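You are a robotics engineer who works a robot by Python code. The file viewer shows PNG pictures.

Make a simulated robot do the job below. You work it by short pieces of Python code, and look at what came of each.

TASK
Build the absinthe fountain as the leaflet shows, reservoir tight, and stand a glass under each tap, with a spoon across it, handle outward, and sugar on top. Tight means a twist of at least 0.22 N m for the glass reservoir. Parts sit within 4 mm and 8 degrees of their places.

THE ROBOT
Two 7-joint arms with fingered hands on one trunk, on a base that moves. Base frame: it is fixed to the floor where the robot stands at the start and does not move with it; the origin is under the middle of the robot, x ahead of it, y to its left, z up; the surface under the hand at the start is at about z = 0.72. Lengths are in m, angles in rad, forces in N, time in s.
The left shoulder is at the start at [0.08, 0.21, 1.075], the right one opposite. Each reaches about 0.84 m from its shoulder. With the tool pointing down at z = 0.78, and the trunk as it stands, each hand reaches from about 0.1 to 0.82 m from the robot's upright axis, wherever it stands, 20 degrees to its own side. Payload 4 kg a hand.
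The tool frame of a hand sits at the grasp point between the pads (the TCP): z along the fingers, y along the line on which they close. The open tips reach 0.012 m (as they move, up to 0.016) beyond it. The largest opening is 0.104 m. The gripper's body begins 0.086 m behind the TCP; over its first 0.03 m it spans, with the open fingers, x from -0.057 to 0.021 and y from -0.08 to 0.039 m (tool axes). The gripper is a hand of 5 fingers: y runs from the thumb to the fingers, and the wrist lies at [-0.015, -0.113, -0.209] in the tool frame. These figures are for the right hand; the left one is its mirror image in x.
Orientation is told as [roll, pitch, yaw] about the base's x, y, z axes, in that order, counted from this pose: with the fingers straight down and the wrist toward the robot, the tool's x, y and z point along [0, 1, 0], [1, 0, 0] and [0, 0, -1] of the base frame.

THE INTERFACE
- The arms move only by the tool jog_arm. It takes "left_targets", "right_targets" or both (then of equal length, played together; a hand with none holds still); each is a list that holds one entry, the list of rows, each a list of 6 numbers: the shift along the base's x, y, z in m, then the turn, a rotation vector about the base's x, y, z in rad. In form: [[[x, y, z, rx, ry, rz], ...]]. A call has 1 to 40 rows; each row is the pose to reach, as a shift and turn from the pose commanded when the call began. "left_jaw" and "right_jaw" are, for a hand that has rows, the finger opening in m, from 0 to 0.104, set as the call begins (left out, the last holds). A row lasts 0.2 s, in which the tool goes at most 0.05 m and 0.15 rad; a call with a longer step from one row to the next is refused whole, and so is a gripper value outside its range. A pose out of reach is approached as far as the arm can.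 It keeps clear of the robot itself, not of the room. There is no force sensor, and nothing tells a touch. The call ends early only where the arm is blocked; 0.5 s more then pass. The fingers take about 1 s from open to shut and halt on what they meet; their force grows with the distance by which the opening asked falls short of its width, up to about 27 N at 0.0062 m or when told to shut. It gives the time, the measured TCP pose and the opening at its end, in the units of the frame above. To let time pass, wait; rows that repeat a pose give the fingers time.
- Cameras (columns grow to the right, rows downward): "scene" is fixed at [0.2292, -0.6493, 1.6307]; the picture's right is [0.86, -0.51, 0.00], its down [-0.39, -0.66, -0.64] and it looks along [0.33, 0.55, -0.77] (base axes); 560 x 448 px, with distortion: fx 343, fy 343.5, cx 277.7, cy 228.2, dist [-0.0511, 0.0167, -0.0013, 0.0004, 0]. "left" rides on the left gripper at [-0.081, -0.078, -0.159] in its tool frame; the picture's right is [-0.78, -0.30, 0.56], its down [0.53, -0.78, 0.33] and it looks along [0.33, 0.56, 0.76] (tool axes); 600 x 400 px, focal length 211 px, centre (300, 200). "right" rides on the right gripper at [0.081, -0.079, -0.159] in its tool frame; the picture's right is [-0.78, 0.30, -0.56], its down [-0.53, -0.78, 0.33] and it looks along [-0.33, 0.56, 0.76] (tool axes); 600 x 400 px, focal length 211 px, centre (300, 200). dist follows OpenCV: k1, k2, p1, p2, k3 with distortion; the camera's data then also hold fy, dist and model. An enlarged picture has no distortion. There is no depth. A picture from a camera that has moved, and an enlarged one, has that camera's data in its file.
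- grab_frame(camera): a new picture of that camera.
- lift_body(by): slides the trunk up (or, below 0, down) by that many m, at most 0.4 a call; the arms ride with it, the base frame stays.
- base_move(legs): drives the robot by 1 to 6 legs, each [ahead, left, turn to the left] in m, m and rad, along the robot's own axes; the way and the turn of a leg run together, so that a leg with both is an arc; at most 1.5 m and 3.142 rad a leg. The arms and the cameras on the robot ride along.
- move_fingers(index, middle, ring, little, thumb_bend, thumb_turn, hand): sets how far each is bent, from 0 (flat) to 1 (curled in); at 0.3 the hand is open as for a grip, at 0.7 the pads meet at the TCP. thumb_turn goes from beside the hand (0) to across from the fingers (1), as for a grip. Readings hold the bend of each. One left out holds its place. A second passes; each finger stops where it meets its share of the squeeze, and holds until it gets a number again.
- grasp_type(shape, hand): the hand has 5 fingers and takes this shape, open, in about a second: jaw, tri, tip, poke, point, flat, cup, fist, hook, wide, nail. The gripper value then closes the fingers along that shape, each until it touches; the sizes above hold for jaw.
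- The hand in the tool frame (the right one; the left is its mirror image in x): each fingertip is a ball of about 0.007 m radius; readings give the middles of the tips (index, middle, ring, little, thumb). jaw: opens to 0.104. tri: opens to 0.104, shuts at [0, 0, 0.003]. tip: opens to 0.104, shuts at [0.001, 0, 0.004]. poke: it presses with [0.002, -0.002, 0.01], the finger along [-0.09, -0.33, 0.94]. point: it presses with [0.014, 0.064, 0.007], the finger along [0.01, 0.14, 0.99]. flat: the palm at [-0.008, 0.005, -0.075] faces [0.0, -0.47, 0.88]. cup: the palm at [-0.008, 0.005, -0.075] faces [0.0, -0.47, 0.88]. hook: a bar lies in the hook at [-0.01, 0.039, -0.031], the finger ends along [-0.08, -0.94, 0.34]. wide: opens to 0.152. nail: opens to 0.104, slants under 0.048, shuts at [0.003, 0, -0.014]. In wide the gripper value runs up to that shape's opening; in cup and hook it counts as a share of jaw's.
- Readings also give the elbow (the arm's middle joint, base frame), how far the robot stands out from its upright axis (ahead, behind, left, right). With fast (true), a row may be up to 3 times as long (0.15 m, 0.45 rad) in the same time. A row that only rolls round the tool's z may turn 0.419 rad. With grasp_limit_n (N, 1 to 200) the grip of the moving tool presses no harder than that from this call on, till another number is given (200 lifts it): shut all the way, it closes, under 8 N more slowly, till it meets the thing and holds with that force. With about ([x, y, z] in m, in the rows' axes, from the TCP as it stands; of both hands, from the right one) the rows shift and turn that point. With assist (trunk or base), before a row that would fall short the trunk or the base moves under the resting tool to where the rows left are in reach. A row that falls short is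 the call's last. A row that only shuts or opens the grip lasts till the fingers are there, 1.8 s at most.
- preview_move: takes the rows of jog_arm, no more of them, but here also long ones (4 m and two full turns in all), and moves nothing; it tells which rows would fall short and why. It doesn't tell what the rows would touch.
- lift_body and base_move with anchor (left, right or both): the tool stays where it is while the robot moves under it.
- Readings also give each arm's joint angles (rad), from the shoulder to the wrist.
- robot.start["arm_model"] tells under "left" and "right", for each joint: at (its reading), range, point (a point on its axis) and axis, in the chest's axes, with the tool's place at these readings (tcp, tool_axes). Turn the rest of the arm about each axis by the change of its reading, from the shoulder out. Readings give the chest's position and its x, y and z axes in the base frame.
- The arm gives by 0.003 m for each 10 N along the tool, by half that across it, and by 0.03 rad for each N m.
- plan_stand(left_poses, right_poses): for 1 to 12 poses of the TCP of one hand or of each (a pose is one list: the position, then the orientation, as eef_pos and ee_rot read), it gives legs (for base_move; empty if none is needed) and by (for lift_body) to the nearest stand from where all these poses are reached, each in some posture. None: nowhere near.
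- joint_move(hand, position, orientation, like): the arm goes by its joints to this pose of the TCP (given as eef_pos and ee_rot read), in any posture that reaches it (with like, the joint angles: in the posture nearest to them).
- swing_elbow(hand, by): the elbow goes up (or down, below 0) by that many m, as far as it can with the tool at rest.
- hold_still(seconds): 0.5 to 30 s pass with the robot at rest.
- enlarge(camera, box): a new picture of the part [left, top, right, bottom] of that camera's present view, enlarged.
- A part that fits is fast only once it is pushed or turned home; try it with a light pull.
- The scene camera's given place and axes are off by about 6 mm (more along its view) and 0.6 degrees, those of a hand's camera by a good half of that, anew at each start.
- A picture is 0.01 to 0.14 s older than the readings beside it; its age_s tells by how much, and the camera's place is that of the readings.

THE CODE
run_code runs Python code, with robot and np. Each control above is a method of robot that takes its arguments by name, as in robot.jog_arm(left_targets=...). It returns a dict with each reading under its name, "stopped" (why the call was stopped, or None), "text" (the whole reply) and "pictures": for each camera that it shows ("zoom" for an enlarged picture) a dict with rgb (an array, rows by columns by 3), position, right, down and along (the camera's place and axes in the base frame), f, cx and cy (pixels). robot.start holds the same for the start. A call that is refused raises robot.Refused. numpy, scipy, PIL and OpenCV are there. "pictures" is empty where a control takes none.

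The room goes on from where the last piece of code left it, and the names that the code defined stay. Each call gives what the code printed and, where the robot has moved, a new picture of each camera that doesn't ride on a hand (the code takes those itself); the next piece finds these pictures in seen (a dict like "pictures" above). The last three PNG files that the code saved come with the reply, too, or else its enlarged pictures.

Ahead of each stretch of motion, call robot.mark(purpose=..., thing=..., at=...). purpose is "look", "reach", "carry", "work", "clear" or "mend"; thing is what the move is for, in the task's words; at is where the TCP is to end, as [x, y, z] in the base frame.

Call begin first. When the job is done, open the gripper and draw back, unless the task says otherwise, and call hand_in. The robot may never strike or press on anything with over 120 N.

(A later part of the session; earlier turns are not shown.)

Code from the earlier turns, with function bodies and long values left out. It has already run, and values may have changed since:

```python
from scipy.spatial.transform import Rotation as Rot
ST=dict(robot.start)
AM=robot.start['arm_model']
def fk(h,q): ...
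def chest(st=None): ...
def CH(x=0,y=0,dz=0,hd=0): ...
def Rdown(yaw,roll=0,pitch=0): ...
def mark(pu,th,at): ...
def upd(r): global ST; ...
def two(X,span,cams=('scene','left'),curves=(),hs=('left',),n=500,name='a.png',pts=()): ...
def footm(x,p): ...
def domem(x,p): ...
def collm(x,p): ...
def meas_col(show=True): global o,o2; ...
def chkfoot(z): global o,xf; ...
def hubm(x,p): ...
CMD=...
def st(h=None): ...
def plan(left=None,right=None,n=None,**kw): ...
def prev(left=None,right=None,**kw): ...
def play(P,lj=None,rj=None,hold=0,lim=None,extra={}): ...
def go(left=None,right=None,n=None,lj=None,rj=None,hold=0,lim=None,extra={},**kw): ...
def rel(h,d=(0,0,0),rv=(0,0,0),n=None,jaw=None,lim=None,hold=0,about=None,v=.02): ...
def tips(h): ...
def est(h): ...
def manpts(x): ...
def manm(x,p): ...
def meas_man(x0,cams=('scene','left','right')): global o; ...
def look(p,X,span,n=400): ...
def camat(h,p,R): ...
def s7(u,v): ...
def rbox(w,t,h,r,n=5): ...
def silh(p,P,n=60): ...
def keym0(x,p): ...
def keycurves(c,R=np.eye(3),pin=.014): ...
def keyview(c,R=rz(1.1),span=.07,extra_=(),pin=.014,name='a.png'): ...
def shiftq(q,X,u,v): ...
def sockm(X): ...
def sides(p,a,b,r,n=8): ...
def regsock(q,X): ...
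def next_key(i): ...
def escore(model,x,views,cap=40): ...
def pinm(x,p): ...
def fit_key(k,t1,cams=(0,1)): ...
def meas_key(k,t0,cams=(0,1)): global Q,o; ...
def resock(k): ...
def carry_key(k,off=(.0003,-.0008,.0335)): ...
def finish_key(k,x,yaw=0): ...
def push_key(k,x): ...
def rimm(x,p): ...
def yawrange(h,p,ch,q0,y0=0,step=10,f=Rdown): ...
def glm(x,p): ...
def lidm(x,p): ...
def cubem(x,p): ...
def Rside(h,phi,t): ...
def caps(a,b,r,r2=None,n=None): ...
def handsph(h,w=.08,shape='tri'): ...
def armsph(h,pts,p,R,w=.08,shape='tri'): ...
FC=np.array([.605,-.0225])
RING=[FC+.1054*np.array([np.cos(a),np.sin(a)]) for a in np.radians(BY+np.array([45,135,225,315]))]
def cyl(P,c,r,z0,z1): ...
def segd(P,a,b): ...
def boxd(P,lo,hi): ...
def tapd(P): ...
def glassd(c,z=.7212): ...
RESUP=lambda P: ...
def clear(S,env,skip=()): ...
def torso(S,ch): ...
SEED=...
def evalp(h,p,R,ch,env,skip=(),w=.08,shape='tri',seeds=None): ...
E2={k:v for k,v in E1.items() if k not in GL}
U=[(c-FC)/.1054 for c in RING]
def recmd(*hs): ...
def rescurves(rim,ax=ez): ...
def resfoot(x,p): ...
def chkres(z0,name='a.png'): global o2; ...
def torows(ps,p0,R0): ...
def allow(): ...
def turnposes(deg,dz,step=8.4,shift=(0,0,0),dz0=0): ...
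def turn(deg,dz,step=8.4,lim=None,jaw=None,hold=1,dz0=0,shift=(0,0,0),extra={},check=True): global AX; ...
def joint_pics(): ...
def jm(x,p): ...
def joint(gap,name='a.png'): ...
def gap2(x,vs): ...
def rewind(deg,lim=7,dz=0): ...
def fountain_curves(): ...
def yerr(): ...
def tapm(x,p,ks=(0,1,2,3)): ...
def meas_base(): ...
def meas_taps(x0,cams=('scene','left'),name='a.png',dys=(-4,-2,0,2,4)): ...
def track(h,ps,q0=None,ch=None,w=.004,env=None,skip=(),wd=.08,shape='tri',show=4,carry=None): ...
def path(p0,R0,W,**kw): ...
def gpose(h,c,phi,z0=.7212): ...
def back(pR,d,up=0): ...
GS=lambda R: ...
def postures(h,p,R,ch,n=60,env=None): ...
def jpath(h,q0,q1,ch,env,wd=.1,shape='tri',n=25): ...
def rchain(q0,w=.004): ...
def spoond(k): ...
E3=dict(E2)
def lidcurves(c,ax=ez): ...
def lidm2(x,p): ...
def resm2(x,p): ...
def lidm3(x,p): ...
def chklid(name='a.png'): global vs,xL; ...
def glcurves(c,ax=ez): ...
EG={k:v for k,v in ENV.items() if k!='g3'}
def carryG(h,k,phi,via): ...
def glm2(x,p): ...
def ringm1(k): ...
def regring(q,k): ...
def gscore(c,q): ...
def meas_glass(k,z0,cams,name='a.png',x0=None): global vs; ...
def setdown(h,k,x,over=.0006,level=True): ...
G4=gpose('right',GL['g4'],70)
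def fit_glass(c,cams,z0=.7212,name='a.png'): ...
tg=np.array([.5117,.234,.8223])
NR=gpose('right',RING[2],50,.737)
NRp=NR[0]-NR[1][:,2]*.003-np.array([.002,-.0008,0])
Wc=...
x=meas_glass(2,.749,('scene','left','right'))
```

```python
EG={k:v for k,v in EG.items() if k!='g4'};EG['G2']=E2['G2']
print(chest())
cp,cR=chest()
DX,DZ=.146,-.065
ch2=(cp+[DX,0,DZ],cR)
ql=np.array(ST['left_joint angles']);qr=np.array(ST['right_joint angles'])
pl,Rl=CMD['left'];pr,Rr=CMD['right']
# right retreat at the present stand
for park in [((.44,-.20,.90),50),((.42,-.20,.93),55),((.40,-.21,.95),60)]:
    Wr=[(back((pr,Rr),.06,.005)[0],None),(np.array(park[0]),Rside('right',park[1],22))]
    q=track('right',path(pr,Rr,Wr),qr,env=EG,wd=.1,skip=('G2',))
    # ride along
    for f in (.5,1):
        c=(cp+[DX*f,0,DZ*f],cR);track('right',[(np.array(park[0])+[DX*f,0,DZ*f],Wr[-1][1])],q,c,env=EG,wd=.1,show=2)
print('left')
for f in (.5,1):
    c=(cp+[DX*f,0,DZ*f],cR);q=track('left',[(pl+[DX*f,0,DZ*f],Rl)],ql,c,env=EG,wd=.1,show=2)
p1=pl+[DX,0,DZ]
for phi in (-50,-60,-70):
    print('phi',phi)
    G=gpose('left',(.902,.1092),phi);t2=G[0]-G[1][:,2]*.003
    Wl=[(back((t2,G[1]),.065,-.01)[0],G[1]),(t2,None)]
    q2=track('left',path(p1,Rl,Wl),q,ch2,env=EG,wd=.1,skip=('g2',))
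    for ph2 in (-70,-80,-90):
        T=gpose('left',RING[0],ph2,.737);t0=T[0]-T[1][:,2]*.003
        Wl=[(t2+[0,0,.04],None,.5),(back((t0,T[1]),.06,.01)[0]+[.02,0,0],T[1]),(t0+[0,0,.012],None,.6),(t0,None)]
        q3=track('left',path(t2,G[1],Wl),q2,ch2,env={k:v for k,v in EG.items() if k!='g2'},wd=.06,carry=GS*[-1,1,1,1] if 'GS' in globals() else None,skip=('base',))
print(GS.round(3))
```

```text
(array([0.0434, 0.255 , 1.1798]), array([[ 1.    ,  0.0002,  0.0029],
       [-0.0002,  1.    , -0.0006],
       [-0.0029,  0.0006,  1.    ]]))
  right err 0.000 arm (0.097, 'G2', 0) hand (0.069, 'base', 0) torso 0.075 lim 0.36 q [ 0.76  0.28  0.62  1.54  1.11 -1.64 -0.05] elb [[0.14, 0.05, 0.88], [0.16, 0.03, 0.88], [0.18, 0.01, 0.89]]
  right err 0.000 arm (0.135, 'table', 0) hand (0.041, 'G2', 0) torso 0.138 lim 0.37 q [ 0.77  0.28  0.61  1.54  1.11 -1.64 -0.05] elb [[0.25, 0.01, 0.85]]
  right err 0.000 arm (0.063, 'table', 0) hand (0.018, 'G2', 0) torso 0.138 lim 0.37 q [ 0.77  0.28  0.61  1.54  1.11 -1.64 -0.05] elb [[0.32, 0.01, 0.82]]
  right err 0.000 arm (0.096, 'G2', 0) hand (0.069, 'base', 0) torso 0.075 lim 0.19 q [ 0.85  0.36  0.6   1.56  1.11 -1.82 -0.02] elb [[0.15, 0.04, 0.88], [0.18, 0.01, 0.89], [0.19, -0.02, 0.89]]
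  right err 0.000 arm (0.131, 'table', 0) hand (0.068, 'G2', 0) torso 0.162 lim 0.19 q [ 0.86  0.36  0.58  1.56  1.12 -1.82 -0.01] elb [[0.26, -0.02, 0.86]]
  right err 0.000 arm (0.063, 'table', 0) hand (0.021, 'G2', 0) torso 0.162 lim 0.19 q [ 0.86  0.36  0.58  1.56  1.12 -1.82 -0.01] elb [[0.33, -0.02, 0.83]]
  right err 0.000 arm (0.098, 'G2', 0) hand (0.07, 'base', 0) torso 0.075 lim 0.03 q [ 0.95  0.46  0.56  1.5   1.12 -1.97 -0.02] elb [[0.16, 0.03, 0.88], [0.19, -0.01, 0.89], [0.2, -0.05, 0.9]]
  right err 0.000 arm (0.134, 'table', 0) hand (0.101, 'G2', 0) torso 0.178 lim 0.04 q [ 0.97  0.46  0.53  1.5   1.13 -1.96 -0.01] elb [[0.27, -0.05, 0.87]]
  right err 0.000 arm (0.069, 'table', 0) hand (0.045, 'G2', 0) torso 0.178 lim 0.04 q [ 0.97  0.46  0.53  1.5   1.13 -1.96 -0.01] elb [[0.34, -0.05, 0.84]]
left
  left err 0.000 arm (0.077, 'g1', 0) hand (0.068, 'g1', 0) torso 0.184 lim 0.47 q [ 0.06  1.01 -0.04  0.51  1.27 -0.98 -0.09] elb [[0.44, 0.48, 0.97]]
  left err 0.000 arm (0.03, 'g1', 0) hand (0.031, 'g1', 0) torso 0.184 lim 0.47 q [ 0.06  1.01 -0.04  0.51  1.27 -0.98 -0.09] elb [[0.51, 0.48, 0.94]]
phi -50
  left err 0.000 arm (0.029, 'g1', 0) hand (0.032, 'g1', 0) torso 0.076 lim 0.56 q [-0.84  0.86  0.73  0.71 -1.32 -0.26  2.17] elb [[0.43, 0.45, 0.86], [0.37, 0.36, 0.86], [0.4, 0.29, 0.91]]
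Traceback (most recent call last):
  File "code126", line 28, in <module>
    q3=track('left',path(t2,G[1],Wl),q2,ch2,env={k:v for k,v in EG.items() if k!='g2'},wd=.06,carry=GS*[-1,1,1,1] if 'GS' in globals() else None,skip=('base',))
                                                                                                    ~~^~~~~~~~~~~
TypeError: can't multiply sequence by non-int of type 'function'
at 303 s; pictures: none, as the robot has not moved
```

```python
for phi in (-60,-70,-80):
    print('phi',phi)
    G=gpose('left',(.902,.1092),phi);t2=G[0]-G[1][:,2]*.003
    Wl=[(back((t2,G[1]),.065,-.01)[0],G[1]),(t2,None)]
    q2=track('left',path(p1,Rl,Wl),ql,ch2,env=EG,wd=.1,skip=('g2',))
    for ph2 in (-70,-80,-90):
        T=gpose('left',RING[0],ph2,.737);t0=T[0]-T[1][:,2]*.003
        Wl=[(t2+[0,0,.04],None,.5),(back((t0,T[1]),.06,.01)[0]+[.02,0,0],T[1]),(t0+[0,0,.012],None,.6),(t0,None)]
        q3=track('left',path(t2,G[1],Wl),q2,ch2,env={k:v for k,v in EG.items() if k!='g2'},wd=.06,skip=('base',))
```

```text
phi -60
  left err 0.000 arm (0.028, 'g1', 0) hand (0.032, 'g1', 0) torso 0.101 lim 0.56 q [-0.67  0.8   0.44  0.74 -0.35 -0.22  1.38] elb [[0.45, 0.45, 0.87], [0.4, 0.41, 0.85], [0.42, 0.33, 0.89]]
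  left err 0.000 arm (0.07, 'table', 5) hand (0.041, 'column', 11) torso 0.04 lim 0.72 q [-1.1   0.28  0.34  1.51 -0.5  -0.55  1.75] elb [[0.39, 0.35, 0.87], [0.29, 0.42, 0.82], [0.29, 0.4, 0.82]]
  left err 0.000 arm (0.064, 'table', 5) hand (0.046, 'column', 11) torso 0.062 lim 0.72 q [-0.82  0.27  0.13  1.51  0.01 -0.51  1.28] elb [[0.39, 0.36, 0.86], [0.31, 0.43, 0.82], [0.31, 0.42, 0.82]]
  left err 0.000 arm (0.058, 'table', 6) hand (0.051, 'column', 11) torso 0.085 lim 0.72 q [-0.56  0.31 -0.06  1.46  0.5  -0.57  0.84] elb [[0.4, 0.37, 0.86], [0.33, 0.43, 0.82], [0.33, 0.43, 0.82]]
phi -70
  left err 0.000 arm (0.028, 'g1', 0) hand (0.031, 'g1', 0) torso 0.126 lim 0.55 q [-0.41  0.8  -0.01  0.69  0.49 -0.25  0.83] elb [[0.45, 0.45, 0.88], [0.43, 0.41, 0.87], [0.45, 0.38, 0.89]]
  left err 0.000 arm (0.064, 'table', 5) hand (0.041, 'column', 11) torso 0.048 lim 0.67 q [-1.02  0.28  0.23  1.51 -0.51 -0.57  1.79] elb [[0.41, 0.38, 0.86], [0.29, 0.42, 0.82], [0.3, 0.41, 0.82]]
  left err 0.000 arm (0.061, 'table', 5) hand (0.046, 'column', 11) torso 0.067 lim 0.67 q [-0.76  0.27  0.05  1.51  0.   -0.51  1.32] elb [[0.42, 0.38, 0.87], [0.31, 0.43, 0.82], [0.31, 0.42, 0.82]]
  left err 0.000 arm (0.058, 'table', 6) hand (0.051, 'column', 11) torso 0.089 lim 0.67 q [-0.52  0.31 -0.11  1.46  0.5  -0.56  0.86] elb [[0.42, 0.39, 0.87], [0.34, 0.44, 0.82], [0.33, 0.43, 0.82]]
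phi -80
  left err 0.000 arm (0.027, 'g1', 0) hand (0.03, 'g1', 0) torso 0.139 lim 0.52 q [-0.32  0.88 -0.08  0.55  1.15 -0.38  0.16] elb [[0.47, 0.45, 0.9], [0.46, 0.42, 0.89], [0.48, 0.4, 0.91]]
  left err 0.000 arm (0.06, 'table', 5) hand (0.041, 'column', 11) torso 0.06 lim 0.54 q [-0.88  0.27  0.06  1.51 -0.52 -0.58  1.85] elb [[0.43, 0.41, 0.87], [0.3, 0.43, 0.82], [0.3, 0.42, 0.82]]
  left err 0.000 arm (0.058, 'table', 6) hand (0.046, 'column', 11) torso 0.077 lim 0.54 q [-0.65  0.27 -0.08  1.51 -0.02 -0.51  1.38] elb [[0.44, 0.41, 0.87], [0.32, 0.44, 0.82], [0.32, 0.43, 0.82]]
  left err 0.000 arm (0.057, 'table', 6) hand (0.051, 'column', 11) torso 0.096 lim 0.54 q [-0.45  0.32 -0.2   1.46  0.49 -0.55  0.89] elb [[0.44, 0.41, 0.88], [0.34, 0.44, 0.82], [0.34, 0.43, 0.82]]
at 303 s; pictures: none, as the robot has not moved
```

```python
print(np.round(AM['right']['range'],2));print(np.round(AM['left']['range'],2))
print(SEED)
q=np.array(ST['right_joint angles']);pp,RR,pts,axs=fk('right',q);print(np.linalg.norm(pts[3]-pts[1]),np.linalg.norm(pts[5]-pts[3]),np.linalg.norm(pp-pts[5]))
print({k:v for k,v in ST.items() if 'stand' in k or 'out' in k})
```

```text
[[-1.87  1.87]
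 [-1.15  2.16]
 [-2.57  2.57]
 [ 0.03  2.57]
 [-2.86  2.86]
 [-2.01  2.01]
 [-3.    3.  ]]
[[-1.87  1.87]
 [-1.15  2.16]
 [-2.57  2.57]
 [ 0.03  2.57]
 [-2.86  2.86]
 [-2.01  2.01]
 [-3.    3.  ]]
{'left': [[1.0, 1.2, -0.8, 1.5, 1.2, -1.4, 0], [0.3, 0.6, 0, 1.6, 0, -0.5, 0], [0.3, 1.2, -1.2, 1.3, 0.8, -1.2, 1]], 'right': [[-1.0, 1.2, 0.8, 1.5, -1.2, -1.4, 0], [-0.3, 0.6, 0, 1.6, 0, -0.5, 0], [0.2, 1.3, 1.4, 1.2, -0.6, -1.4, -1.3]]}
0.3006504150388101 0.30064939018143416 0.23844628615200222
{'stands out': [0.812, 0.27, 0.296, 0.485], "left joints allow a turn about the tool's z of": [1.571, -2.443], "right joints allow a turn about the tool's z of": [1.745, -1.92], 'right hand out of reach, approached as far as the arm can': 'row 1'}
at 303 s; pictures: none, as the robot has not moved
```

```python
def spl(k,r=.172,z=.868): return np.r_[FC+U[k]*r,z]
YAW={('left',0):-44,('left',1):46,('right',3):46,('right',2):-44,('left',2):-44}
import time;t0=time.time()
for x_,y_,dz in [(.185,.255,.04),(.2,.255,.105),(.185,.255,.08),(.2,.22,.105),(.2,.30,.105),(.17,.28,.05)]:
    ch=CH(x_,y_,dz);print('stand',x_,y_,dz)
    for nm,h,p,R,env,sk in [('g2','left',*gpose('left',(.902,.1092),-65),EG,('g2',)),
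        ('pickR.335','right',(.745,.335,.738),Rdown(91),E3,('board','table')),('pickR.395','right',(.745,.395,.738),Rdown(91),E3,('board','table')),
        ('L0','left',spl(0),Rdown(-44),E2,()),('L1','left',spl(1),Rdown(46),E2,()),('R3','right',spl(3),Rdown(46),E2,()),('R2','right',spl(2),Rdown(-44),E2,()),('L2','left',spl(2),Rdown(-44),E2,())]:
        b=evalp(h,p,R,ch,env,skip=sk,w=.03)
        print('  ',nm,b if b is None else (b[0],b[1],b[2],b[3],b[4],b[5].tolist()))
print(time.time()-t0)
```

```text
stand 0.185 0.255 0.04
   g2 (0.082, (0.082, 'g2'), 0.132, np.float64(0.64), (0.064, 'table'), [-0.38, 0.81, -0.22, 0.67, -0.12, -0.22, 1.63])
   pickR.335 (0.061, (0.061, 'S0'), 0.117, np.float64(0.58), (0.085, 'S0'), [-0.67, 1.15, 1.27, 0.65, -0.43, -1.43, -1.65])
   pickR.395 (np.float64(0.059), (0.081, 'S1'), 0.125, np.float64(0.39), (0.144, 'S0'), [-0.62, 1.13, 0.88, 0.43, -0.13, -1.29, -1.44])
   L0 (0.071, (0.071, 'taps'), 0.209, np.float64(0.84), (0.019, 'G0'), [-0.07, 1.23, -1.18, 1.17, 0.87, -1.17, 0.38])
   L1 (np.float64(0.024), (0.071, 'taps'), 0.076, np.float64(0.16), (0.019, 'G1'), [-0.7, 1.74, -1.95, 1.28, 1.59, -1.85, 2.7])
   R3 (0.043, (0.043, 'taps'), 0.256, np.float64(0.37), (0.02, 'G3'), [0.93, 1.02, -0.63, 1.12, 1.15, -1.64, -0.97])
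   R2 (np.float64(0.026), (0.055, 'taps'), 0.12, np.float64(0.18), (0.02, 'G2'), [-0.48, 1.33, 1.7, 2.39, -0.72, -1.39, -1.17])
   L2 (0.049, (0.049, 'taps'), 0.09, np.float64(0.72), (0.003, 'taps'), [-0.94, 1.35, -1.2, 0.75, 0.65, -1.24, 0.93])
stand 0.2 0.255 0.105
   g2 (np.float64(0.069), (0.082, 'g2'), 0.119, np.float64(0.46), (0.064, 'table'), [-0.49, 0.78, 0.06, 0.5, -0.43, -0.01, 1.72])
   pickR.335 (0.061, (0.061, 'S0'), 0.114, np.float64(0.52), (0.085, 'S0'), [-0.58, 0.95, 0.86, 0.56, -0.03, -1.31, -1.59])
   pickR.395 (np.float64(0.039), (0.102, 'taps'), 0.124, np.float64(0.26), (0.144, 'S0'), [-0.58, 1.06, 0.85, 0.29, -0.08, -1.13, -1.5])
   L0 (0.071, (0.071, 'taps'), 0.192, np.float64(0.92), (0.019, 'G0'), [-0.06, 1.07, -1.2, 1.19, 0.74, -1.08, 0.4])
   L1 (np.float64(0.026), (0.071, 'taps'), 0.066, np.float64(0.18), (0.019, 'G1'), [-0.72, 1.54, -1.92, 1.24, 1.43, -1.83, 2.77])
   R3 (0.032, (0.032, 'taps'), 0.231, np.float64(0.39), (0.02, 'G3'), [0.91, 0.84, -0.53, 1.14, 1.0, -1.62, -1.1])
   R2 (np.float64(0.034), (0.071, 'taps'), 0.055, np.float64(0.23), (0.02, 'G2'), [-0.79, 0.67, 1.96, 2.34, -0.23, -1.47, -0.71])
   L2 (0.049, (0.049, 'taps'), 0.075, np.float64(0.68), (0.003, 'taps'), [-0.98, 1.23, -1.18, 0.72, 0.53, -1.15, 0.98])
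stand 0.185 0.255 0.08
   g2 (np.float64(0.07), (0.082, 'g2'), 0.128, np.float64(0.47), (0.064, 'table'), [-0.43, 0.83, -0.1, 0.5, -0.29, -0.07, 1.7])
   pickR.335 (0.061, (0.061, 'S0'), 0.123, np.float64(0.49), (0.085, 'S0'), [-0.56, 1.02, 0.87, 0.52, -0.07, -1.34, -1.57])
   pickR.395 (np.float64(0.031), (0.098, 'taps'), 0.136, np.float64(0.2), (0.144, 'S0'), [-0.54, 1.13, 0.86, 0.24, -0.12, -1.15, -1.47])
   L0 (0.071, (0.071, 'taps'), 0.199, np.float64(0.9), (0.019, 'G0'), [-0.07, 1.14, -1.19, 1.15, 0.8, -1.1, 0.37])
   L1 (np.float64(0.026), (0.071, 'taps'), 0.077, np.float64(0.18), (0.019, 'G1'), [-0.7, 1.62, -1.94, 1.25, 1.48, -1.83, 2.72])
   R3 (0.036, (0.036, 'taps'), 0.241, np.float64(0.39), (0.02, 'G3'), [0.89, 0.93, -0.56, 1.1, 1.05, -1.61, -1.06])
   R2 (np.float64(0.033), (0.071, 'taps'), 0.071, np.float64(0.22), (0.02, 'G2'), [-0.66, 0.76, 1.76, 2.35, -0.38, -1.53, -0.74])
   L2 (0.049, (0.049, 'taps'), 0.086, np.float64(0.68), (0.003, 'taps'), [-0.95, 1.28, -1.18, 0.72, 0.58, -1.17, 0.94])
stand 0.2 0.22 0.105
   g2 (0.082, (0.082, 'g2'), 0.128, np.float64(0.59), (0.064, 'table'), [-0.33, 0.71, -0.22, 0.62, 0.07, -0.06, 1.41])
   pickR.335 (np.float64(0.059), (0.061, 'S0'), 0.118, np.float64(0.39), (0.085, 'S0'), [-0.59, 1.01, 0.86, 0.43, -0.05, -1.22, -1.54])
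   pickR.395 None
   L0 (0.071, (0.071, 'taps'), 0.198, np.float64(0.9), (0.019, 'G0'), [0.05, 1.04, -1.22, 1.29, 0.74, -1.1, 0.36])
   L1 (np.float64(0.024), (0.071, 'taps'), 0.048, np.float64(0.16), (0.019, 'G1'), [-0.63, 1.57, -1.95, 1.41, 1.45, -1.81, 2.84])
   R3 (0.039, (0.039, 'taps'), 0.221, np.float64(0.39), (0.02, 'G3'), [0.87, 0.78, -0.53, 1.24, 0.97, -1.61, -1.02])
   R2 (np.float64(0.024), (0.071, 'taps'), 0.036, np.float64(0.16), (0.02, 'G2'), [-0.97, 0.84, 2.08, 2.41, -0.3, -1.35, -0.75])
   L2 (0.049, (0.049, 'taps'), 0.08, np.float64(0.77), (0.003, 'taps'), [-0.84, 1.17, -1.21, 0.95, 0.5, -1.24, 1.03])
stand 0.2 0.3 0.105
   g2 (np.float64(0.032), (0.082, 'g2'), 0.105, np.float64(0.21), (0.064, 'table'), [-0.66, 0.97, 0.87, 0.25, -0.79, 0.13, 1.35])
   pickR.335 (0.061, (0.061, 'S0'), 0.115, np.float64(0.59), (0.085, 'S0'), [-0.55, 0.9, 0.87, 0.67, 0.0, -1.41, -1.65])
   pickR.395 (np.float64(0.071), (0.11, 'S0'), 0.115, np.float64(0.47), (0.144, 'S0'), [-0.59, 0.97, 0.86, 0.51, -0.04, -1.28, -1.57])
   L0 (0.071, (0.071, 'taps'), 0.184, np.float64(0.96), (0.019, 'G0'), [-0.22, 1.12, -1.17, 1.03, 0.73, -1.05, 0.43])
   L1 (np.float64(0.021), (0.071, 'taps'), 0.074, np.float64(0.14), (0.019, 'G1'), [-0.85, 1.49, -1.85, 1.0, 1.36, -1.86, 2.65])
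   R3 (0.024, (0.024, 'taps'), 0.243, np.float64(0.39), (0.02, 'G3'), [0.93, 0.93, -0.5, 0.98, 1.03, -1.62, -1.22])
   R2 (np.float64(0.05), (0.071, 'taps'), 0.057, np.float64(0.33), (0.02, 'G2'), [0.11, -0.02, 0.85, 2.23, 0.12, -1.58, -0.14])
   L2 (np.float64(0.031), (0.049, 'taps'), 0.032, np.float64(0.21), (0.003, 'taps'), [-1.22, 1.34, -1.12, 0.24, 0.61, -0.97, 0.85])
stand 0.17 0.28 0.05
   g2 (np.float64(0.055), (0.082, 'g2'), 0.132, np.float64(0.37), (0.064, 'table'), [-0.48, 0.94, -0.02, 0.4, -0.4, -0.09, 1.76])
   pickR.335 (0.061, (0.061, 'S0'), 0.132, np.float64(0.53), (0.085, 'S0'), [-0.52, 1.06, 0.89, 0.56, -0.1, -1.43, -1.58])
   pickR.395 (np.float64(0.046), (0.11, 'S0'), 0.14, np.float64(0.31), (0.144, 'S0'), [-0.56, 1.2, 1.22, 0.34, -0.46, -1.25, -1.55])
   L0 (0.071, (0.071, 'taps'), 0.201, np.float64(0.89), (0.019, 'G0'), [-0.17, 1.24, -1.15, 1.02, 0.86, -1.11, 0.34])
   L1 (np.float64(0.021), (0.071, 'taps'), 0.093, np.float64(0.14), (0.019, 'G1'), [-0.75, 1.67, -1.92, 1.12, 1.5, -1.86, 2.61])
   R3 (0.032, (0.032, 'taps'), 0.258, np.float64(0.38), (0.02, 'G3'), [0.88, 1.06, -0.56, 0.96, 1.11, -1.63, -1.09])
   R2 (np.float64(0.042), (0.048, 'taps'), 0.129, np.float64(0.28), (0.02, 'G2'), [-0.41, 1.11, 1.62, 2.29, -0.63, -1.5, -1.01])
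   L2 (0.049, (0.049, 'taps'), 0.078, np.float64(0.46), (0.003, 'taps'), [-1.05, 1.38, -1.15, 0.49, 0.66, -1.12, 0.83])
10.637597560882568
at 303 s; pictures: none, as the robot has not moved
```

```python
def SPC(h): # spoon spheres in the tool frame
    s=1 if h=='right' else -1
    return np.array([[s*x,0,.003,r] for x,r in ((-.045,.006),(-.025,.006),(.03,.012),(.05,.017),(.07,.017),(.095,.016))])
chA=CH(.19,.265,.07)
E4={**E2,'S0':E3['S0'],'S1':E3['S1']}
q0=np.array([-.58,1.0,.86,.5,-.05,-1.3,-1.55])
pk=np.array([.745,.335,.738])
for nm,vias in {
 'low':[((.72,.335,.80),91,0,0),((.52,.27,.80),91,0,0),((.40,.12,.80),70,0,0),((.40,-.12,.80),30,0,0),((.42,-.22,.89),-44,0,0)],
 'hi':[((.72,.335,.82),91,0,0),((.52,.24,.90),80,0,0),((.43,.08,.90),50,0,0),((.42,-.10,.90),0,0,0),((.44,-.19,.90),-44,0,0)],
 'hi2':[((.72,.335,.82),91,0,0),((.52,.24,.90),60,0,0),((.45,.1,.90),30,0,0),((.43,-.05,.90),-10,0,0),((.44,-.19,.90),-44,0,0)],
 'hi3':[((.72,.335,.82),91,0,0),((.52,.24,.90),91,0,0),((.44,.08,.90),91,0,0),((.43,-.10,.90),50,0,0),((.44,-.19,.90),-44,0,0)],
 }.items():
    Wt=[(np.array(p),Rdown(y,r,pi)) for p,y,r,pi in vias]+[(spl(2,z=.878),Rdown(-44))]
    print(nm);track('right',path(pk,Rdown(91),Wt),q0,chA,env=E4,wd=.02,carry=SPC('right'),skip=('board','table','G2'),show=7)
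```

```text
low
  right err 0.000 arm (0.024, 'taps', 9) hand (-0.016, 'S1', 12) torso 0.009 lim 0.1 q [-1.01 -0.66  1.57  2.36  0.4  -1.66  0.61] elb [[0.33, 0.2, 0.89], [0.21, -0.1, 0.89], [0.04, -0.06, 0.99], [0.05, -0.03, 0.95], [0.08, -0.03, 0.93], [0.15, -0.09, 0.91]]
hi
  right err 0.058 arm (0.012, 'S1', 7) hand (0.018, 'S1', 11) torso 0.025 lim 0.0 q [ 1.37  0.1  -0.58  2.36  0.06 -1.8   0.02] elb [[0.39, 0.23, 0.94], [0.34, 0.03, 0.85], [0.21, -0.06, 0.87], [0.23, -0.03, 0.86], [0.25, 0.01, 0.85], [0.26, 0.04, 0.84]]
hi2
  right err 0.041 arm (0.02, 'res', 22) hand (0.015, 'taps', 13) torso -0.051 lim 0.0 q [-0.3   1.71  1.97  2.36 -0.68 -1.11 -1.6 ] elb [[0.38, 0.23, 0.93], [0.27, 0.27, 0.94], [0.38, 0.32, 1.08], [0.55, 0.13, 1.22], [0.56, 0.07, 1.23], [0.55, 0.16, 1.2]]
hi3
  right err 0.038 arm (-0.006, 'S1', 6) hand (0.017, 'S1', 11) torso 0.071 lim 0.0 q [ 1.33  0.1  -0.54  2.36  0.05 -1.8   0.02] elb [[0.39, 0.19, 0.9], [0.31, -0.08, 0.88], [0.2, -0.12, 0.91], [0.21, -0.08, 0.88], [0.25, -0.01, 0.85], [0.26, 0.04, 0.84]]
at 303 s; pictures: none, as the robot has not moved
```

```python
def sug(k): return np.r_[RING[k],.875]
BT=('board','table')
POS=[('g2','left',*gpose('left',(.902,.1092),-60),EG,('g2',),.1,'tri'),('G0','left',*gpose('left',RING[0],-85,.737),E2,('G0',),.1,'tri'),
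 ('g1','left',*gpose('left',(.8621,.4867),-20),EG,('g1',),.1,'tri'),('G1','left',*gpose('left',RING[1],-90,.737),E2,('G1',),.1,'tri'),
 ('pkL','left',(.745,.215,.738),Rdown(-89),E2,BT,.03,'tri'),('pkL91','left',(.755,.395,.738),Rdown(91),E2,BT,.03,'tri'),
 ('L0','left',spl(0),Rdown(-44),E2,(),.03,'tri'),('L1','left',spl(1),Rdown(46),E2,(),.03,'tri'),('L2','left',spl(2,.182),Rdown(-44),E2,(),.03,'tri'),
 ('R3','right',spl(3),Rdown(46),E2,(),.03,'tri'),('R2','right',spl(2),Rdown(-44),E2,(),.03,'tri'),
 ('s1','right',(.4389,-.2199,.731),Rside('right',88,50),E3,BT,.04,'tip'),('s1b','right',(.4389,-.2199,.731),Rside('right',-2,60),E3,BT,.04,'tip'),('s2','right',(.6391,-.2169,.731),Rside('right',84,50),E3,BT,.04,'tip'),
 ('s3','left',(.9569,.4713,.731),Rside('left',-72,50),E3,BT,.04,'tip'),('s3b','left',(.9569,.4713,.731),Rside('left',18,50),E3,BT,.04,'tip'),('s4','left',(.8985,.0253,.731),Rside('left',-68,50),E3,BT,.04,'tip'),
 ('c0','left',sug(0),Rside('left',-90,50),E2,(),.04,'tip'),('c1','left',sug(1),Rside('left',-90,50),E2,(),.04,'tip'),('c2','right',sug(2),Rside('right',90,50),E2,(),.04,'tip'),('c2b','right',sug(2),Rside('right',0,50),E2,(),.04,'tip'),('c3','right',sug(3),Rside('right',90,50),E2,(),.04,'tip')]
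def evalstand(x_,y_,dz,hd,names=None):
    ch=CH(x_,y_,dz,np.radians(hd));print('stand',x_,y_,dz,hd)
    for nm,h,p,R,env,sk,w,shp in POS:
        if names and nm not in names: continue
        b=evalp(h,p,R,ch,env,skip=sk,w=w,shape=shp)
        print('  ',nm,b if b is None else (b[1],b[2],float(b[3]),b[4],b[5].tolist()))
evalstand(.19,.22,.07,-33)
evalstand(.19,.24,.105,-25)
```

```text
stand 0.19 0.22 0.07 -33
   g2 ((0.079, 'table'), 0.153, 1.16, (0.064, 'table'), [0.71, 0.32, -0.67, 1.35, -0.2, -0.37, 1.75])
   G0 ((0.076, 'G1'), 0.074, 0.69, (0.037, 'column'), [-0.11, -0.23, 0.11, 1.88, 0.53, -0.44, 0.8])
   g1 ((0.073, 'table'), 0.062, 0.74, (0.064, 'table'), [1.13, 0.02, -0.21, 1.62, 0.03, -0.37, 1.31])
   G1 ((0.082, 'G1'), 0.042, 0.48, (0.039, 'column'), [-0.07, -0.64, -0.23, 2.08, 0.04, -0.19, 1.14])
   pkL ((0.12, 'board'), 0.227, 0.63, (0.084, 'base'), [1.24, 0.68, -1.19, 1.38, 1.19, -1.34, -1.11])
   pkL91 ((0.087, 'G1'), 0.116, 0.46, (0.197, 'G0'), [-0.35, 0.61, 1.15, 1.42, -1.19, -1.55, 1.35])
   L0 ((0.071, 'taps'), 0.22, 0.67, (0.019, 'G0'), [0.97, 0.94, -1.33, 1.83, 0.69, -1.34, 0.48])
   L1 ((0.071, 'taps'), -0.098, 0.0, (0.019, 'G1'), [-1.86, 1.12, 1.49, 1.83, -1.8, -1.66, 1.38])
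   L2 ((0.057, 'taps'), 0.091, 0.37, (0.013, 'taps'), [-0.79, 0.69, -0.16, 1.44, -0.32, -1.63, 0.65])
   R3 ((0.069, 'taps'), 0.209, 0.43, (0.02, 'G3'), [-0.04, 1.25, -0.54, 0.46, 1.1, -1.37, -1.15])
   R2 ((0.071, 'taps'), 0.077, 0.28, (0.02, 'G2'), [-0.56, 0.3, 0.32, 2.06, -0.34, -1.73, 0.25])
   s1 ((0.073, 'table'), 0.169, 0.33, (0.08, 'base'), [0.71, 0.43, -0.27, 1.15, 1.02, -1.68, -0.71])
   s1b ((0.058, 'S2'), 0.105, 0.68, (0.029, 'S2'), [-0.6, -0.25, 0.42, 1.89, -0.43, -1.03, 1.53])
   s2 ((0.046, 'S2'), 0.181, 0.44, (0.03, 'base'), [0.21, 0.86, -0.11, 0.47, 1.04, -1.24, -0.68])
   s3 ((0.072, 'table'), 0.231, 0.62, (0.342, 'S0'), [1.2, 0.77, -0.43, 0.65, 1.13, -0.83, -0.21])
   s3b ((0.072, 'table'), 0.195, 0.51, (0.217, 'S0'), [0.6, 0.74, -0.24, 0.68, -0.76, -1.27, 2.49])
   s4 ((-0.045, 'S0'), 0.168, 0.94, (0.004, 'S0'), [0.34, 0.6, -0.64, 0.98, -0.2, -0.69, 1.65])
   c0 ((0.079, 'taps'), 0.123, 0.51, (-0.0, 'G0'), [1.14, 0.38, -1.44, 2.06, 0.13, -1.21, 1.3])
   c1 ((0.08, 'taps'), 0.033, 0.24, (-0.0, 'G1'), [1.09, 0.58, -2.11, 2.32, -0.29, -1.52, 1.99])
   c2 ((0.081, 'taps'), 0.163, 0.36, (-0.0, 'G2'), [0.44, 0.48, -0.39, 1.6, 1.06, -1.65, -0.07])
   c2b ((0.079, 'taps'), 0.052, 0.5, (-0.0, 'G2'), [-0.99, 0.09, 0.37, 2.06, -0.7, -1.49, 1.66])
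   c3 ((0.062, 'taps'), 0.166, 0.6, (-0.0, 'G3'), [0.05, 0.83, -0.22, 1.01, 0.98, -1.41, -0.15])
stand 0.19 0.24 0.105 -25
   g2 ((0.082, 'g2'), 0.131, 1.06, (0.064, 'table'), [-0.02, 0.38, 0.01, 1.09, -0.36, -0.22, 1.71])
   G0 ((0.076, 'G1'), 0.075, 0.91, (0.037, 'column'), [-0.24, -0.1, 0.02, 1.66, 0.43, -0.33, 0.88])
   g1 ((0.082, 'g1'), 0.072, 0.81, (0.064, 'table'), [1.06, 0.04, -0.46, 1.49, -0.55, -0.31, 1.93])
   G1 ((0.082, 'G1'), 0.031, 0.68, (0.039, 'column'), [-0.08, -0.47, -0.37, 1.88, -0.07, -0.17, 1.23])
   pkL ((0.12, 'board'), 0.218, 0.82, (0.084, 'base'), [0.91, 0.71, -1.19, 1.18, 1.23, -1.18, -1.12])
   pkL91 ((0.12, 'board'), 0.111, 0.47, (0.197, 'G0'), [-0.45, 0.63, 1.05, 1.21, -1.18, -1.54, 1.54])
   L0 ((0.071, 'taps'), 0.211, 0.76, (0.019, 'G0'), [0.66, 0.9, -1.3, 1.64, 0.61, -1.24, 0.47])
   L1 ((0.071, 'taps'), -0.086, 0.03, (0.019, 'G1'), [-1.84, 0.95, 1.34, 1.61, -1.6, -1.76, 1.47])
   L2 ((0.057, 'taps'), 0.09, 0.55, (0.013, 'taps'), [-0.84, 0.78, -0.29, 1.19, -0.23, -1.46, 0.74])
   R3 ((0.067, 'taps'), 0.213, 0.59, (0.02, 'G3'), [0.2, 1.11, -0.55, 0.62, 1.08, -1.38, -1.16])
   R2 ((0.071, 'taps'), 0.074, 0.41, (0.02, 'G2'), [-0.35, 0.12, 0.33, 2.1, -0.24, -1.6, 0.25])
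   s1 ((0.073, 'table'), 0.172, 0.3, (0.08, 'base'), [0.83, 0.43, -0.11, 1.02, 0.92, -1.7, -0.88])
   s1b ((0.058, 'S2'), 0.113, 0.75, (0.029, 'S2'), [-0.45, -0.35, 0.47, 1.82, -0.39, -0.87, 1.57])
   s2 ((0.044, 'S2'), 0.193, 0.35, (0.03, 'base'), [0.4, 0.84, -0.06, 0.38, 1.02, -1.24, -0.81])
   s3 ((0.072, 'table'), 0.226, 0.44, (0.342, 'S0'), [0.95, 0.81, -0.52, 0.48, 1.3, -0.66, -0.29])
   s3b ((0.072, 'table'), 0.206, 0.19, (0.217, 'S0'), [0.36, 0.95, -0.66, 0.23, -0.41, -1.18, 2.78])
   s4 ((-0.045, 'S0'), 0.156, 0.54, (0.004, 'S0'), [-0.01, 0.76, -0.53, 0.57, -0.33, -0.52, 1.86])
   c0 ((0.079, 'taps'), 0.122, 0.72, (-0.0, 'G0'), [0.64, 0.3, -1.11, 1.84, 0.03, -1.09, 1.26])
   c1 ((0.08, 'taps'), 0.055, 0.46, (-0.0, 'G1'), [0.92, 0.41, -1.99, 2.11, -0.34, -1.35, 1.87])
   c2 ((0.081, 'taps'), 0.16, 0.31, (-0.0, 'G2'), [0.59, 0.38, -0.28, 1.59, 1.02, -1.7, -0.23])
   c2b ((0.079, 'taps'), 0.062, 0.47, (-0.0, 'G2'), [-0.82, -0.11, 0.36, 2.1, -0.65, -1.38, 1.77])
   c3 ((0.055, 'taps'), 0.171, 0.58, (-0.0, 'G3'), [0.24, 0.73, -0.2, 1.06, 0.98, -1.43, -0.23])
at 303 s; pictures: none, as the robot has not moved
```

```python
cp,cR=chest();DX=.157
chA=(cp+[DX,0,0],cR)
for park in [((.36,-.24,.92),35),((.36,-.22,.92),25),((.38,-.25,.92),40)]:
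    Wr=[(back((pr,Rr),.06,.005)[0],None),(np.array(park[0]),Rside('right',park[1],22))]
    q=track('right',path(pr,Rr,Wr),qr,env=EG,wd=.1)
    track('right',[(np.array(park[0])+[DX,0,0],Wr[-1][1])],q,chA,env=E3,wd=.1,show=2)
print('left');p1=pl+[DX,0,0]
for phi,ph0,phg1,ph1 in [(-70,-80,-30,-85),(-75,-85,-45,-90)]:
    G=gpose('left',(.902,.1092),phi);t2=G[0]-G[1][:,2]*.003
    q=track('left',path(p1,Rl,[(back((t2,G[1]),.065,-.01)[0],G[1]),(t2,None)]),ql,chA,env=EG,wd=.1,skip=('g2',))
    T=gpose('left',RING[0],ph0,.737);t0=T[0]-T[1][:,2]*.003
    e={k:v for k,v in EG.items() if k!='g2'}
    q=track('left',path(t2,G[1],[(t2+[-.005,0,.04],None,.5),(back((t0,T[1]),.04,.012)[0]+[.04,0,0],T[1]),(t0+[0,0,.012],None,.6),(t0,None)]),q,chA,env=e,wd=.06,carry=GS(G[1]),skip=('base','table'))
    e['G0']=E2['G0'];G1=gpose('left',(.8621,.4867),phg1);t1=G1[0]-G1[1][:,2]*.003
    q=track('left',path(t0,T[1],[(back((t0,T[1]),.07,0)[0],None),(np.array([.73,.42,.86]),G1[1]),(back((t1,G1[1]),.065,-.01)[0],None),(t1,None)]),q,chA,env=e,wd=.1)
    del e['g1'];T1=gpose('left',RING[1],ph1,.737);t11=T1[0]-T1[1][:,2]*.003
    q=track('left',path(t1,G1[1],[(t1+[0,0,.04],None,.5),(back((t11,T1[1]),.07,.005)[0]+[.01,0,0],T1[1]),(t11+[0,0,.012],None,.6),(t11,None)]),q,chA,env=e,wd=.06,carry=GS(G1[1]),skip=('base','table'))
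    # spoons
    pk=np.array([.745,.215,.738])
    q=track('left',path(t11,T1[1],[(back((t11,T1[1]),.08,0)[0],None),(np.array([.70,.22,.84]),Rdown(-89,0,0)),(pk+[0,0,.03],None),(pk,None)]),q,chA,env=E2,wd=.06,skip=BT)
    q=track('left',path(pk,Rdown(-89),[(pk+[0,0,.04],None),(np.array([.76,.2,.89]),Rdown(-70)),(spl(0,.19,.885),Rdown(-44)),(spl(0),None)]),q,chA,env=E2,wd=.02,carry=SPC('left'),skip=BT+('G0',))
    pk2=np.array([.745,.275,.738])
    q=track('left',path(spl(0),Rdown(-44),[(spl(0,.18,.90),None),(np.array([.76,.22,.88]),Rdown(-70)),(pk2+[0,0,.04],Rdown(-89)),(pk2,None)]),q,chA,env=E2,wd=.03,skip=BT)
    q=track('left',path(pk2,Rdown(-89),[(pk2+[0,0,.05],None),(np.array([.60,.25,.88]),Rdown(-25)),(spl(1,.2,.885),Rdown(46)),(spl(1),None)]),q,chA,env={**E2,'S0':E3['S0']},wd=.02,carry=SPC('left'),skip=BT+('G1',),show=6)
    print()
```

```text
right err 0.000 arm (0.097, 'G2', 0) hand (0.012, 'G2', 0) torso 0.075 lim 0.34 q [ 0.88  0.19  0.75  1.72  1.15 -1.67  0.03] elb [[0.14, 0.04, 0.88], [0.14, 0.04, 0.88], [0.16, 0.02, 0.88]]
  right err 0.000 arm (0.112, 'S1', 0) hand (0.048, 'S2', 0) torso 0.117 lim 0.34 q [ 0.88  0.19  0.75  1.72  1.15 -1.67  0.03] elb [[0.32, 0.02, 0.88]]
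  right err 0.000 arm (0.097, 'G2', 0) hand (0.012, 'G2', 0) torso 0.039 lim 0.65 q [ 0.73 -0.08  0.75  1.91  1.23 -1.34  0.14] elb [[0.13, 0.05, 0.88], [0.11, 0.07, 0.88], [0.1, 0.08, 0.88]]
  right err 0.000 arm (0.097, 'S2', 0) hand (0.043, 'S2', 0) torso 0.039 lim 0.65 q [ 0.73 -0.08  0.76  1.91  1.23 -1.34  0.14] elb [[0.26, 0.08, 0.88]]
  right err 0.000 arm (0.097, 'G2', 0) hand (0.012, 'G2', 0) torso 0.075 lim 0.28 q [ 0.91  0.3   0.7   1.6   1.1  -1.72 -0.01] elb [[0.14, 0.04, 0.88], [0.16, 0.03, 0.88], [0.18, -0.01, 0.89]]
  right err 0.000 arm (0.097, 'S2', 0) hand (0.06, 'S2', 0) torso 0.149 lim 0.29 q [ 0.92  0.3   0.68  1.6   1.1  -1.72 -0.01] elb [[0.33, -0.01, 0.89]]
left
  left err 0.000 arm (0.072, 'g1', 1) hand (0.062, 'table', 5) torso 0.124 lim 0.45 q [-0.4   0.79 -0.08  0.49  1.52 -0.09 -0.16] elb [[0.47, 0.45, 0.95], [0.43, 0.43, 0.92], [0.46, 0.39, 0.95]]
  left err 0.000 arm (0.102, 'board', 0) hand (0.046, 'column', 10) torso 0.045 lim 0.49 q [-1.07  0.22  0.41  1.36  0.06 -0.3   1.17] elb [[0.4, 0.37, 0.92], [0.32, 0.41, 0.89], [0.29, 0.42, 0.88]]
  left err 0.000 arm (0.085, 'g1', 15) hand (0.005, 'g1', 15) torso 0.05 lim 0.76 q [-0.4   0.28  0.63  1.27  0.01 -0.24  1.15] elb [[0.23, 0.51, 0.89], [0.22, 0.49, 0.89], [0.34, 0.43, 0.89]]
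  left err 0.000 arm (0.105, 'table', 0) hand (0.022, 'board', 12) torso 0.035 lim 0.71 q [-0.42 -0.11 -0.59  1.66 -0.64 -0.36  1.94] elb [[0.24, 0.48, 0.88], [0.19, 0.53, 0.9], [0.24, 0.49, 0.88]]
  left err 0.000 arm (0.096, 'G1', 0) hand (-0.007, 'G1', 0) torso 0.007 lim 0.06 q [-0.48  0.83  0.58  0.7   0.24 -1.39 -1.53] elb [[0.27, 0.53, 0.89], [0.38, 0.34, 0.93], [0.46, 0.36, 0.96]]
  left err 0.000 arm (0.071, 'taps', 9) hand (0.036, 'res', 9) torso 0.069 lim 0.44 q [-0.93  0.82  0.54  1.19 -0.18 -1.3  -0.36] elb [[0.45, 0.33, 0.98], [0.42, 0.3, 0.97], [0.39, 0.29, 0.96]]
  left err 0.000 arm (0.079, 'taps', 0) hand (0.024, 'G0', 0) torso 0.07 lim 0.4 q [-0.38  0.77  0.54  0.79  0.28 -1.5  -1.61] elb [[0.44, 0.32, 0.97], [0.46, 0.36, 0.96], [0.46, 0.38, 0.95]]
  left err 0.000 arm (0.071, 'taps', 22) hand (0.036, 'res', 22) torso -0.062 lim 0.02 q [-1.74  0.85  0.76  1.25 -1.26 -1.94  1.55] elb [[0.39, 0.37, 0.92], [0.32, 0.39, 0.89], [0.29, 0.39, 0.89], [0.28, 0.34, 0.91], [0.23, 0.25, 0.97]]

  left err 0.000 arm (0.066, 'g1', 2) hand (0.062, 'table', 5) torso 0.127 lim 0.38 q [-0.41  0.83  0.1   0.42  1.53 -0.25 -0.36] elb [[0.48, 0.45, 0.95], [0.45, 0.42, 0.93], [0.47, 0.38, 0.96]]
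  left err 0.000 arm (0.104, 'board', 0) hand (0.046, 'taps', 8) torso 0.071 lim 0.43 q [-0.69  0.22  0.01  1.35  0.37 -0.32  0.94] elb [[0.42, 0.4, 0.92], [0.34, 0.43, 0.89], [0.31, 0.43, 0.88]]
  left err 0.000 arm (0.085, 'g1', 16) hand (0.005, 'g1', 16) torso 0.066 lim 0.79 q [-0.12  0.33  0.5   1.2   0.91 -0.49  0.18] elb [[0.23, 0.48, 0.88], [0.22, 0.47, 0.88], [0.36, 0.44, 0.89]]
  left err 0.000 arm (0.105, 'table', 0) hand (0.022, 'board', 12) torso 0.036 lim 0.74 q [-0.22 -0.13 -0.69  1.66 -0.13 -0.3   1.39] elb [[0.26, 0.46, 0.88], [0.19, 0.51, 0.9], [0.23, 0.49, 0.88]]
  left err 0.000 arm (0.096, 'G1', 0) hand (-0.007, 'G1', 0) torso 0.036 lim 0.35 q [-0.33  0.79  0.15  0.7   0.54 -1.35 -1.42] elb [[0.26, 0.47, 0.88], [0.4, 0.4, 0.91], [0.47, 0.4, 0.95]]
  left err 0.000 arm (0.071, 'taps', 9) hand (0.036, 'res', 9) torso 0.103 lim 0.49 q [-0.67  0.76  0.07  1.19  0.06 -1.31 -0.16] elb [[0.47, 0.39, 0.96], [0.45, 0.36, 0.96], [0.43, 0.34, 0.95]]
  left err 0.000 arm (0.079, 'taps', 0) hand (0.024, 'G0', 0) torso 0.105 lim 0.46 q [-0.19  0.73  0.08  0.79  0.59 -1.44 -1.48] elb [[0.46, 0.37, 0.95], [0.46, 0.41, 0.95], [0.46, 0.43, 0.94]]
  left err 0.000 arm (0.071, 'taps', 22) hand (0.036, 'res', 22) torso -0.059 lim 0.0 q [-1.73  0.84  0.74  1.25 -1.24 -1.95  1.56] elb [[0.4, 0.43, 0.91], [0.34, 0.44, 0.89], [0.32, 0.42, 0.89], [0.29, 0.34, 0.91], [0.23, 0.25, 0.97]]
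at 303 s; pictures: none, as the robot has not moved
```

```python
PARK=np.array([.38,-.25,.92])
mark('clear','glass',PARK)
rel('right',n=1,jaw=0.1,hold=1)
pr,Rr=CMD['right']
go(right=[(back((pr,Rr),.06,.0)[0],None,.7),(PARK,Rside('right',40,22))])
x2=meas_glass(2,.737,('scene','left','right'))
```

```text
right t 305.4 cmd [ 0.5283 -0.101   0.8391] [ 68.   0. -40.] cam-cmd [ 4.2  0.1 -0.2] eef-cmd [4.  0.1 0.6] rot [-0.2  0.2 -0. ] w 0.0971 q [ 0.43  0.07  0.46  1.52  1.19 -1.1  -0.06] elb [0.13 0.05 0.88]
right t 308.4 cmd [ 0.38 -0.25  0.92] [ 68.   0. -50.] cam-cmd [ 3.5 -0.3 -2.3] eef-cmd [ 3.9 -0.5 -1.4] rot [-0.2  0.  -0.1] w 0.0971 q [ 0.89  0.31  0.72  1.59  1.09 -1.72 -0.02] elb [ 0.18 -0.01  0.89]
 reg scene [0. 0.] reg left [-1.1 -0.7] reg right [0.9 0.7]
foot - ring [ 2.2  0.4 -1.2] lean [-0.2  0.5]
at 311 s; pictures: scene, a.png
```

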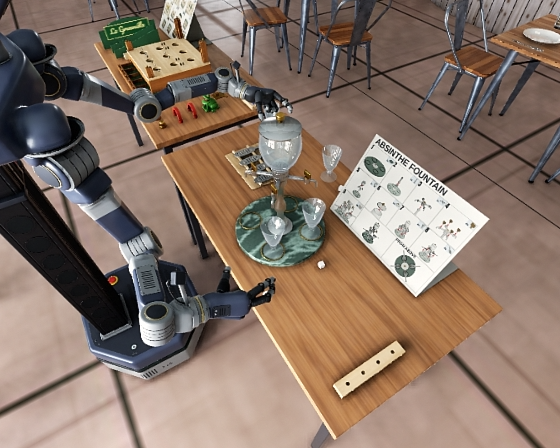

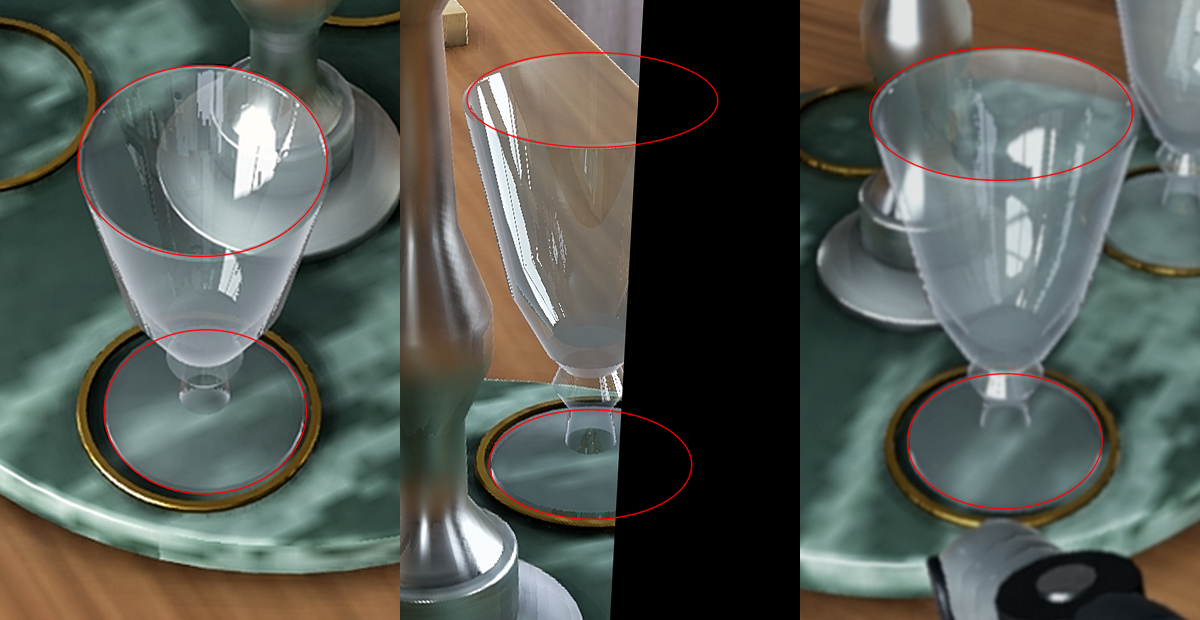

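```python
GP={2:RING[2]+[.002,.0003],3:RING[3].copy()}
G2=gpose('left',(.902,.1092),-75);t2=G2[0]-G2[1][:,2]*.003
mark('reach','glass',t2)
c0=chest()
def shiftcmd(c0,hs=('left','right')):
    c1=chest();a=np.arctan2(c1[1][1,0],c1[1][0,0])-np.arctan2(c0[1][1,0],c0[1][0,0]);Q=Rot.from_euler('z',a).as_matrix()
    for h in hs: CMD[h]=(c1[0]+Q@(CMD[h][0]-c0[0]),Q@CMD[h][1])
r=upd(robot.base_move(legs=[[.157,0,0]]))
shiftcmd(c0);st();print(chest());print(r['text'][:300])
xg=fit_glass(np.array([.902,.1092]),('scene','left'))
```

```text
left t 313.0 cmd [0.9298 0.2901 0.9456] [-68.1   0.2  -1.9] cam-cmd [ 2.4 -1.4 -2.8] eef-cmd [ 1.9  0.1 -2. ] rot [ 0.1 -0.1  0.1] w 0.0965 q [ 0.06  1.02 -0.04  0.5   1.28 -0.98 -0.09] elb [0.52 0.48 1.01]
right t 313.0 cmd [ 0.5383 -0.2492  0.9211] [ 68.   0. -50.] cam-cmd [ 5.4  1.4 -3.1] eef-cmd [ 4.4 -1.8 -3. ] rot [-0.2  0.   0.1] w 0.0971 q [ 0.89  0.31  0.72  1.6   1.09 -1.72 -0.02] elb [ 0.34 -0.    0.89]
(array([0.2013, 0.2556, 1.1809]), array([[ 1.    ,  0.0002,  0.0024],
       [-0.0002,  1.    , -0.0008],
       [-0.0024,  0.0008,  1.    ]]))
t: 313.0
left_eef_pos: [0.9317, 0.2902, 0.9436]
left_ee_rot: [-1.189, 0.001, -0.032]
left_width: 0.0965
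left_shape: tri
left_bend: [0.3, 0.3, 0.95, 0.96, 0.35, 0.97]
left_fingertips: [[-0.0084, 0.0586, 0.0031], [0.0092, 0.0586, 0.0042], [0.0255, -0.0064, -0.0552], [0.0357, -0.0092, -0.0621], [0.0002
scene [0.9013 0.1084]
left [0.9031 0.1097]
all [0.9021 0.1091]
at 315 s; pictures: scene, a.png
```

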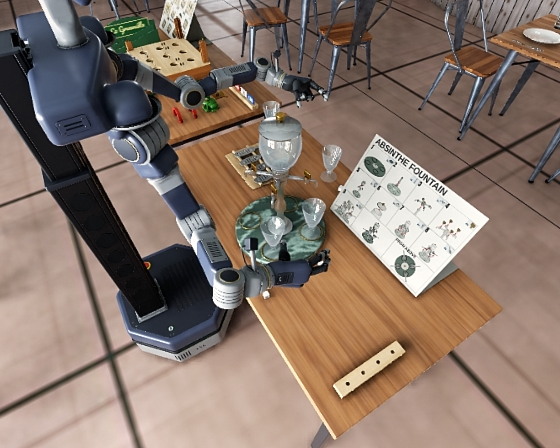

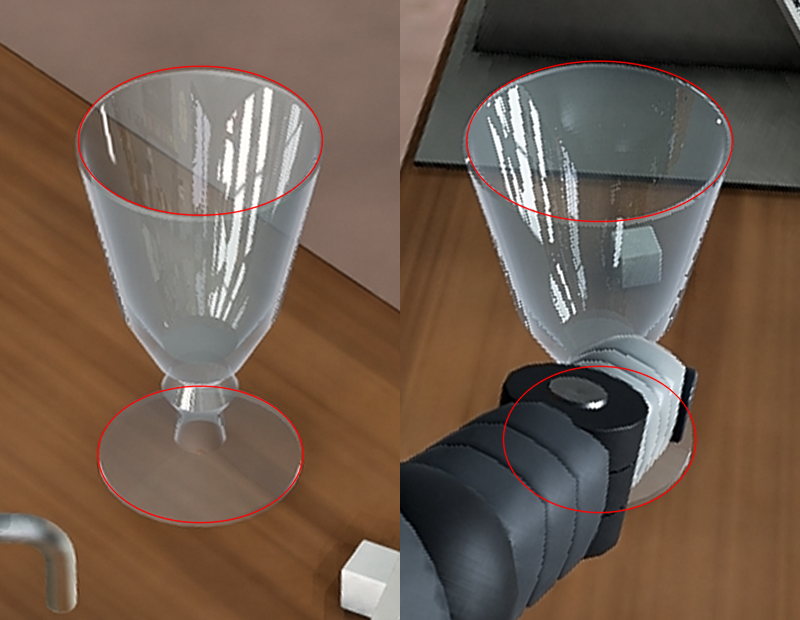

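```python
t2=G2[0]-G2[1][:,2]*.003-np.array([.0015,.0003,-.002])
Wl=[(back((t2,G2[1]),.07,-.012)[0],G2[1]),(t2,None,.6)]
prev(left=Wl)
track('left',path(*CMD['left'],Wl),env=EG,wd=.1)
```

```text
10 rows: every row is in reach
  left err 0.000 arm (0.065, 'g1', 2) hand (0.005, 'g2', 9) torso 0.126 lim 0.41 q [-0.41  0.82  0.08  0.44  1.5  -0.24 -0.31] elb [[0.46, 0.44, 0.94], [0.45, 0.41, 0.94], [0.47, 0.38, 0.96]]
at 317 s; pictures: scene
```

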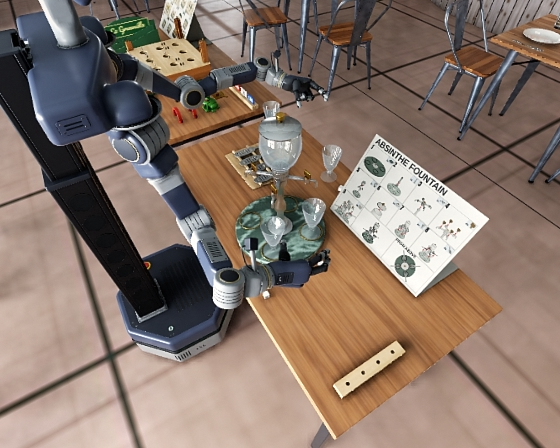

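```python
go(left=Wl,lj=.104)
T_=tips('left');print(T_.round(4),'mid',((T_[0]+T_[1])/4+T_[4]/2).round(4))
xg=fit_glass(np.array([.902,.1092]),('scene','left'),name='b.png')
vs=two(np.r_[.902,.109,.81],.2,cams=('scene','left'),hs=('left',))
```

```text
left t 321.8 cmd [0.8998 0.1116 0.8243] [-68.   0.  15.] cam-cmd [ 3.4 -0.2 -4. ] eef-cmd [ 2.4  1.  -3.6] rot [ 0.3  0.2 -0.2] w 0.0965 q [-0.41  0.83  0.1   0.43  1.5  -0.25 -0.33] elb [0.47 0.38 0.96]
[[0.9609 0.1211 0.827 ]
 [0.9594 0.1266 0.8103]
 [0.881  0.1691 0.8179]
 [0.8756 0.1783 0.8111]
 [0.846  0.0957 0.82  ]] mid [0.9031 0.1098 0.8193]
scene [0.9013 0.1084]
left [0.9019 0.1091]
all [0.9015 0.1086]
at 326 s; pictures: scene, b.png, a.png
```

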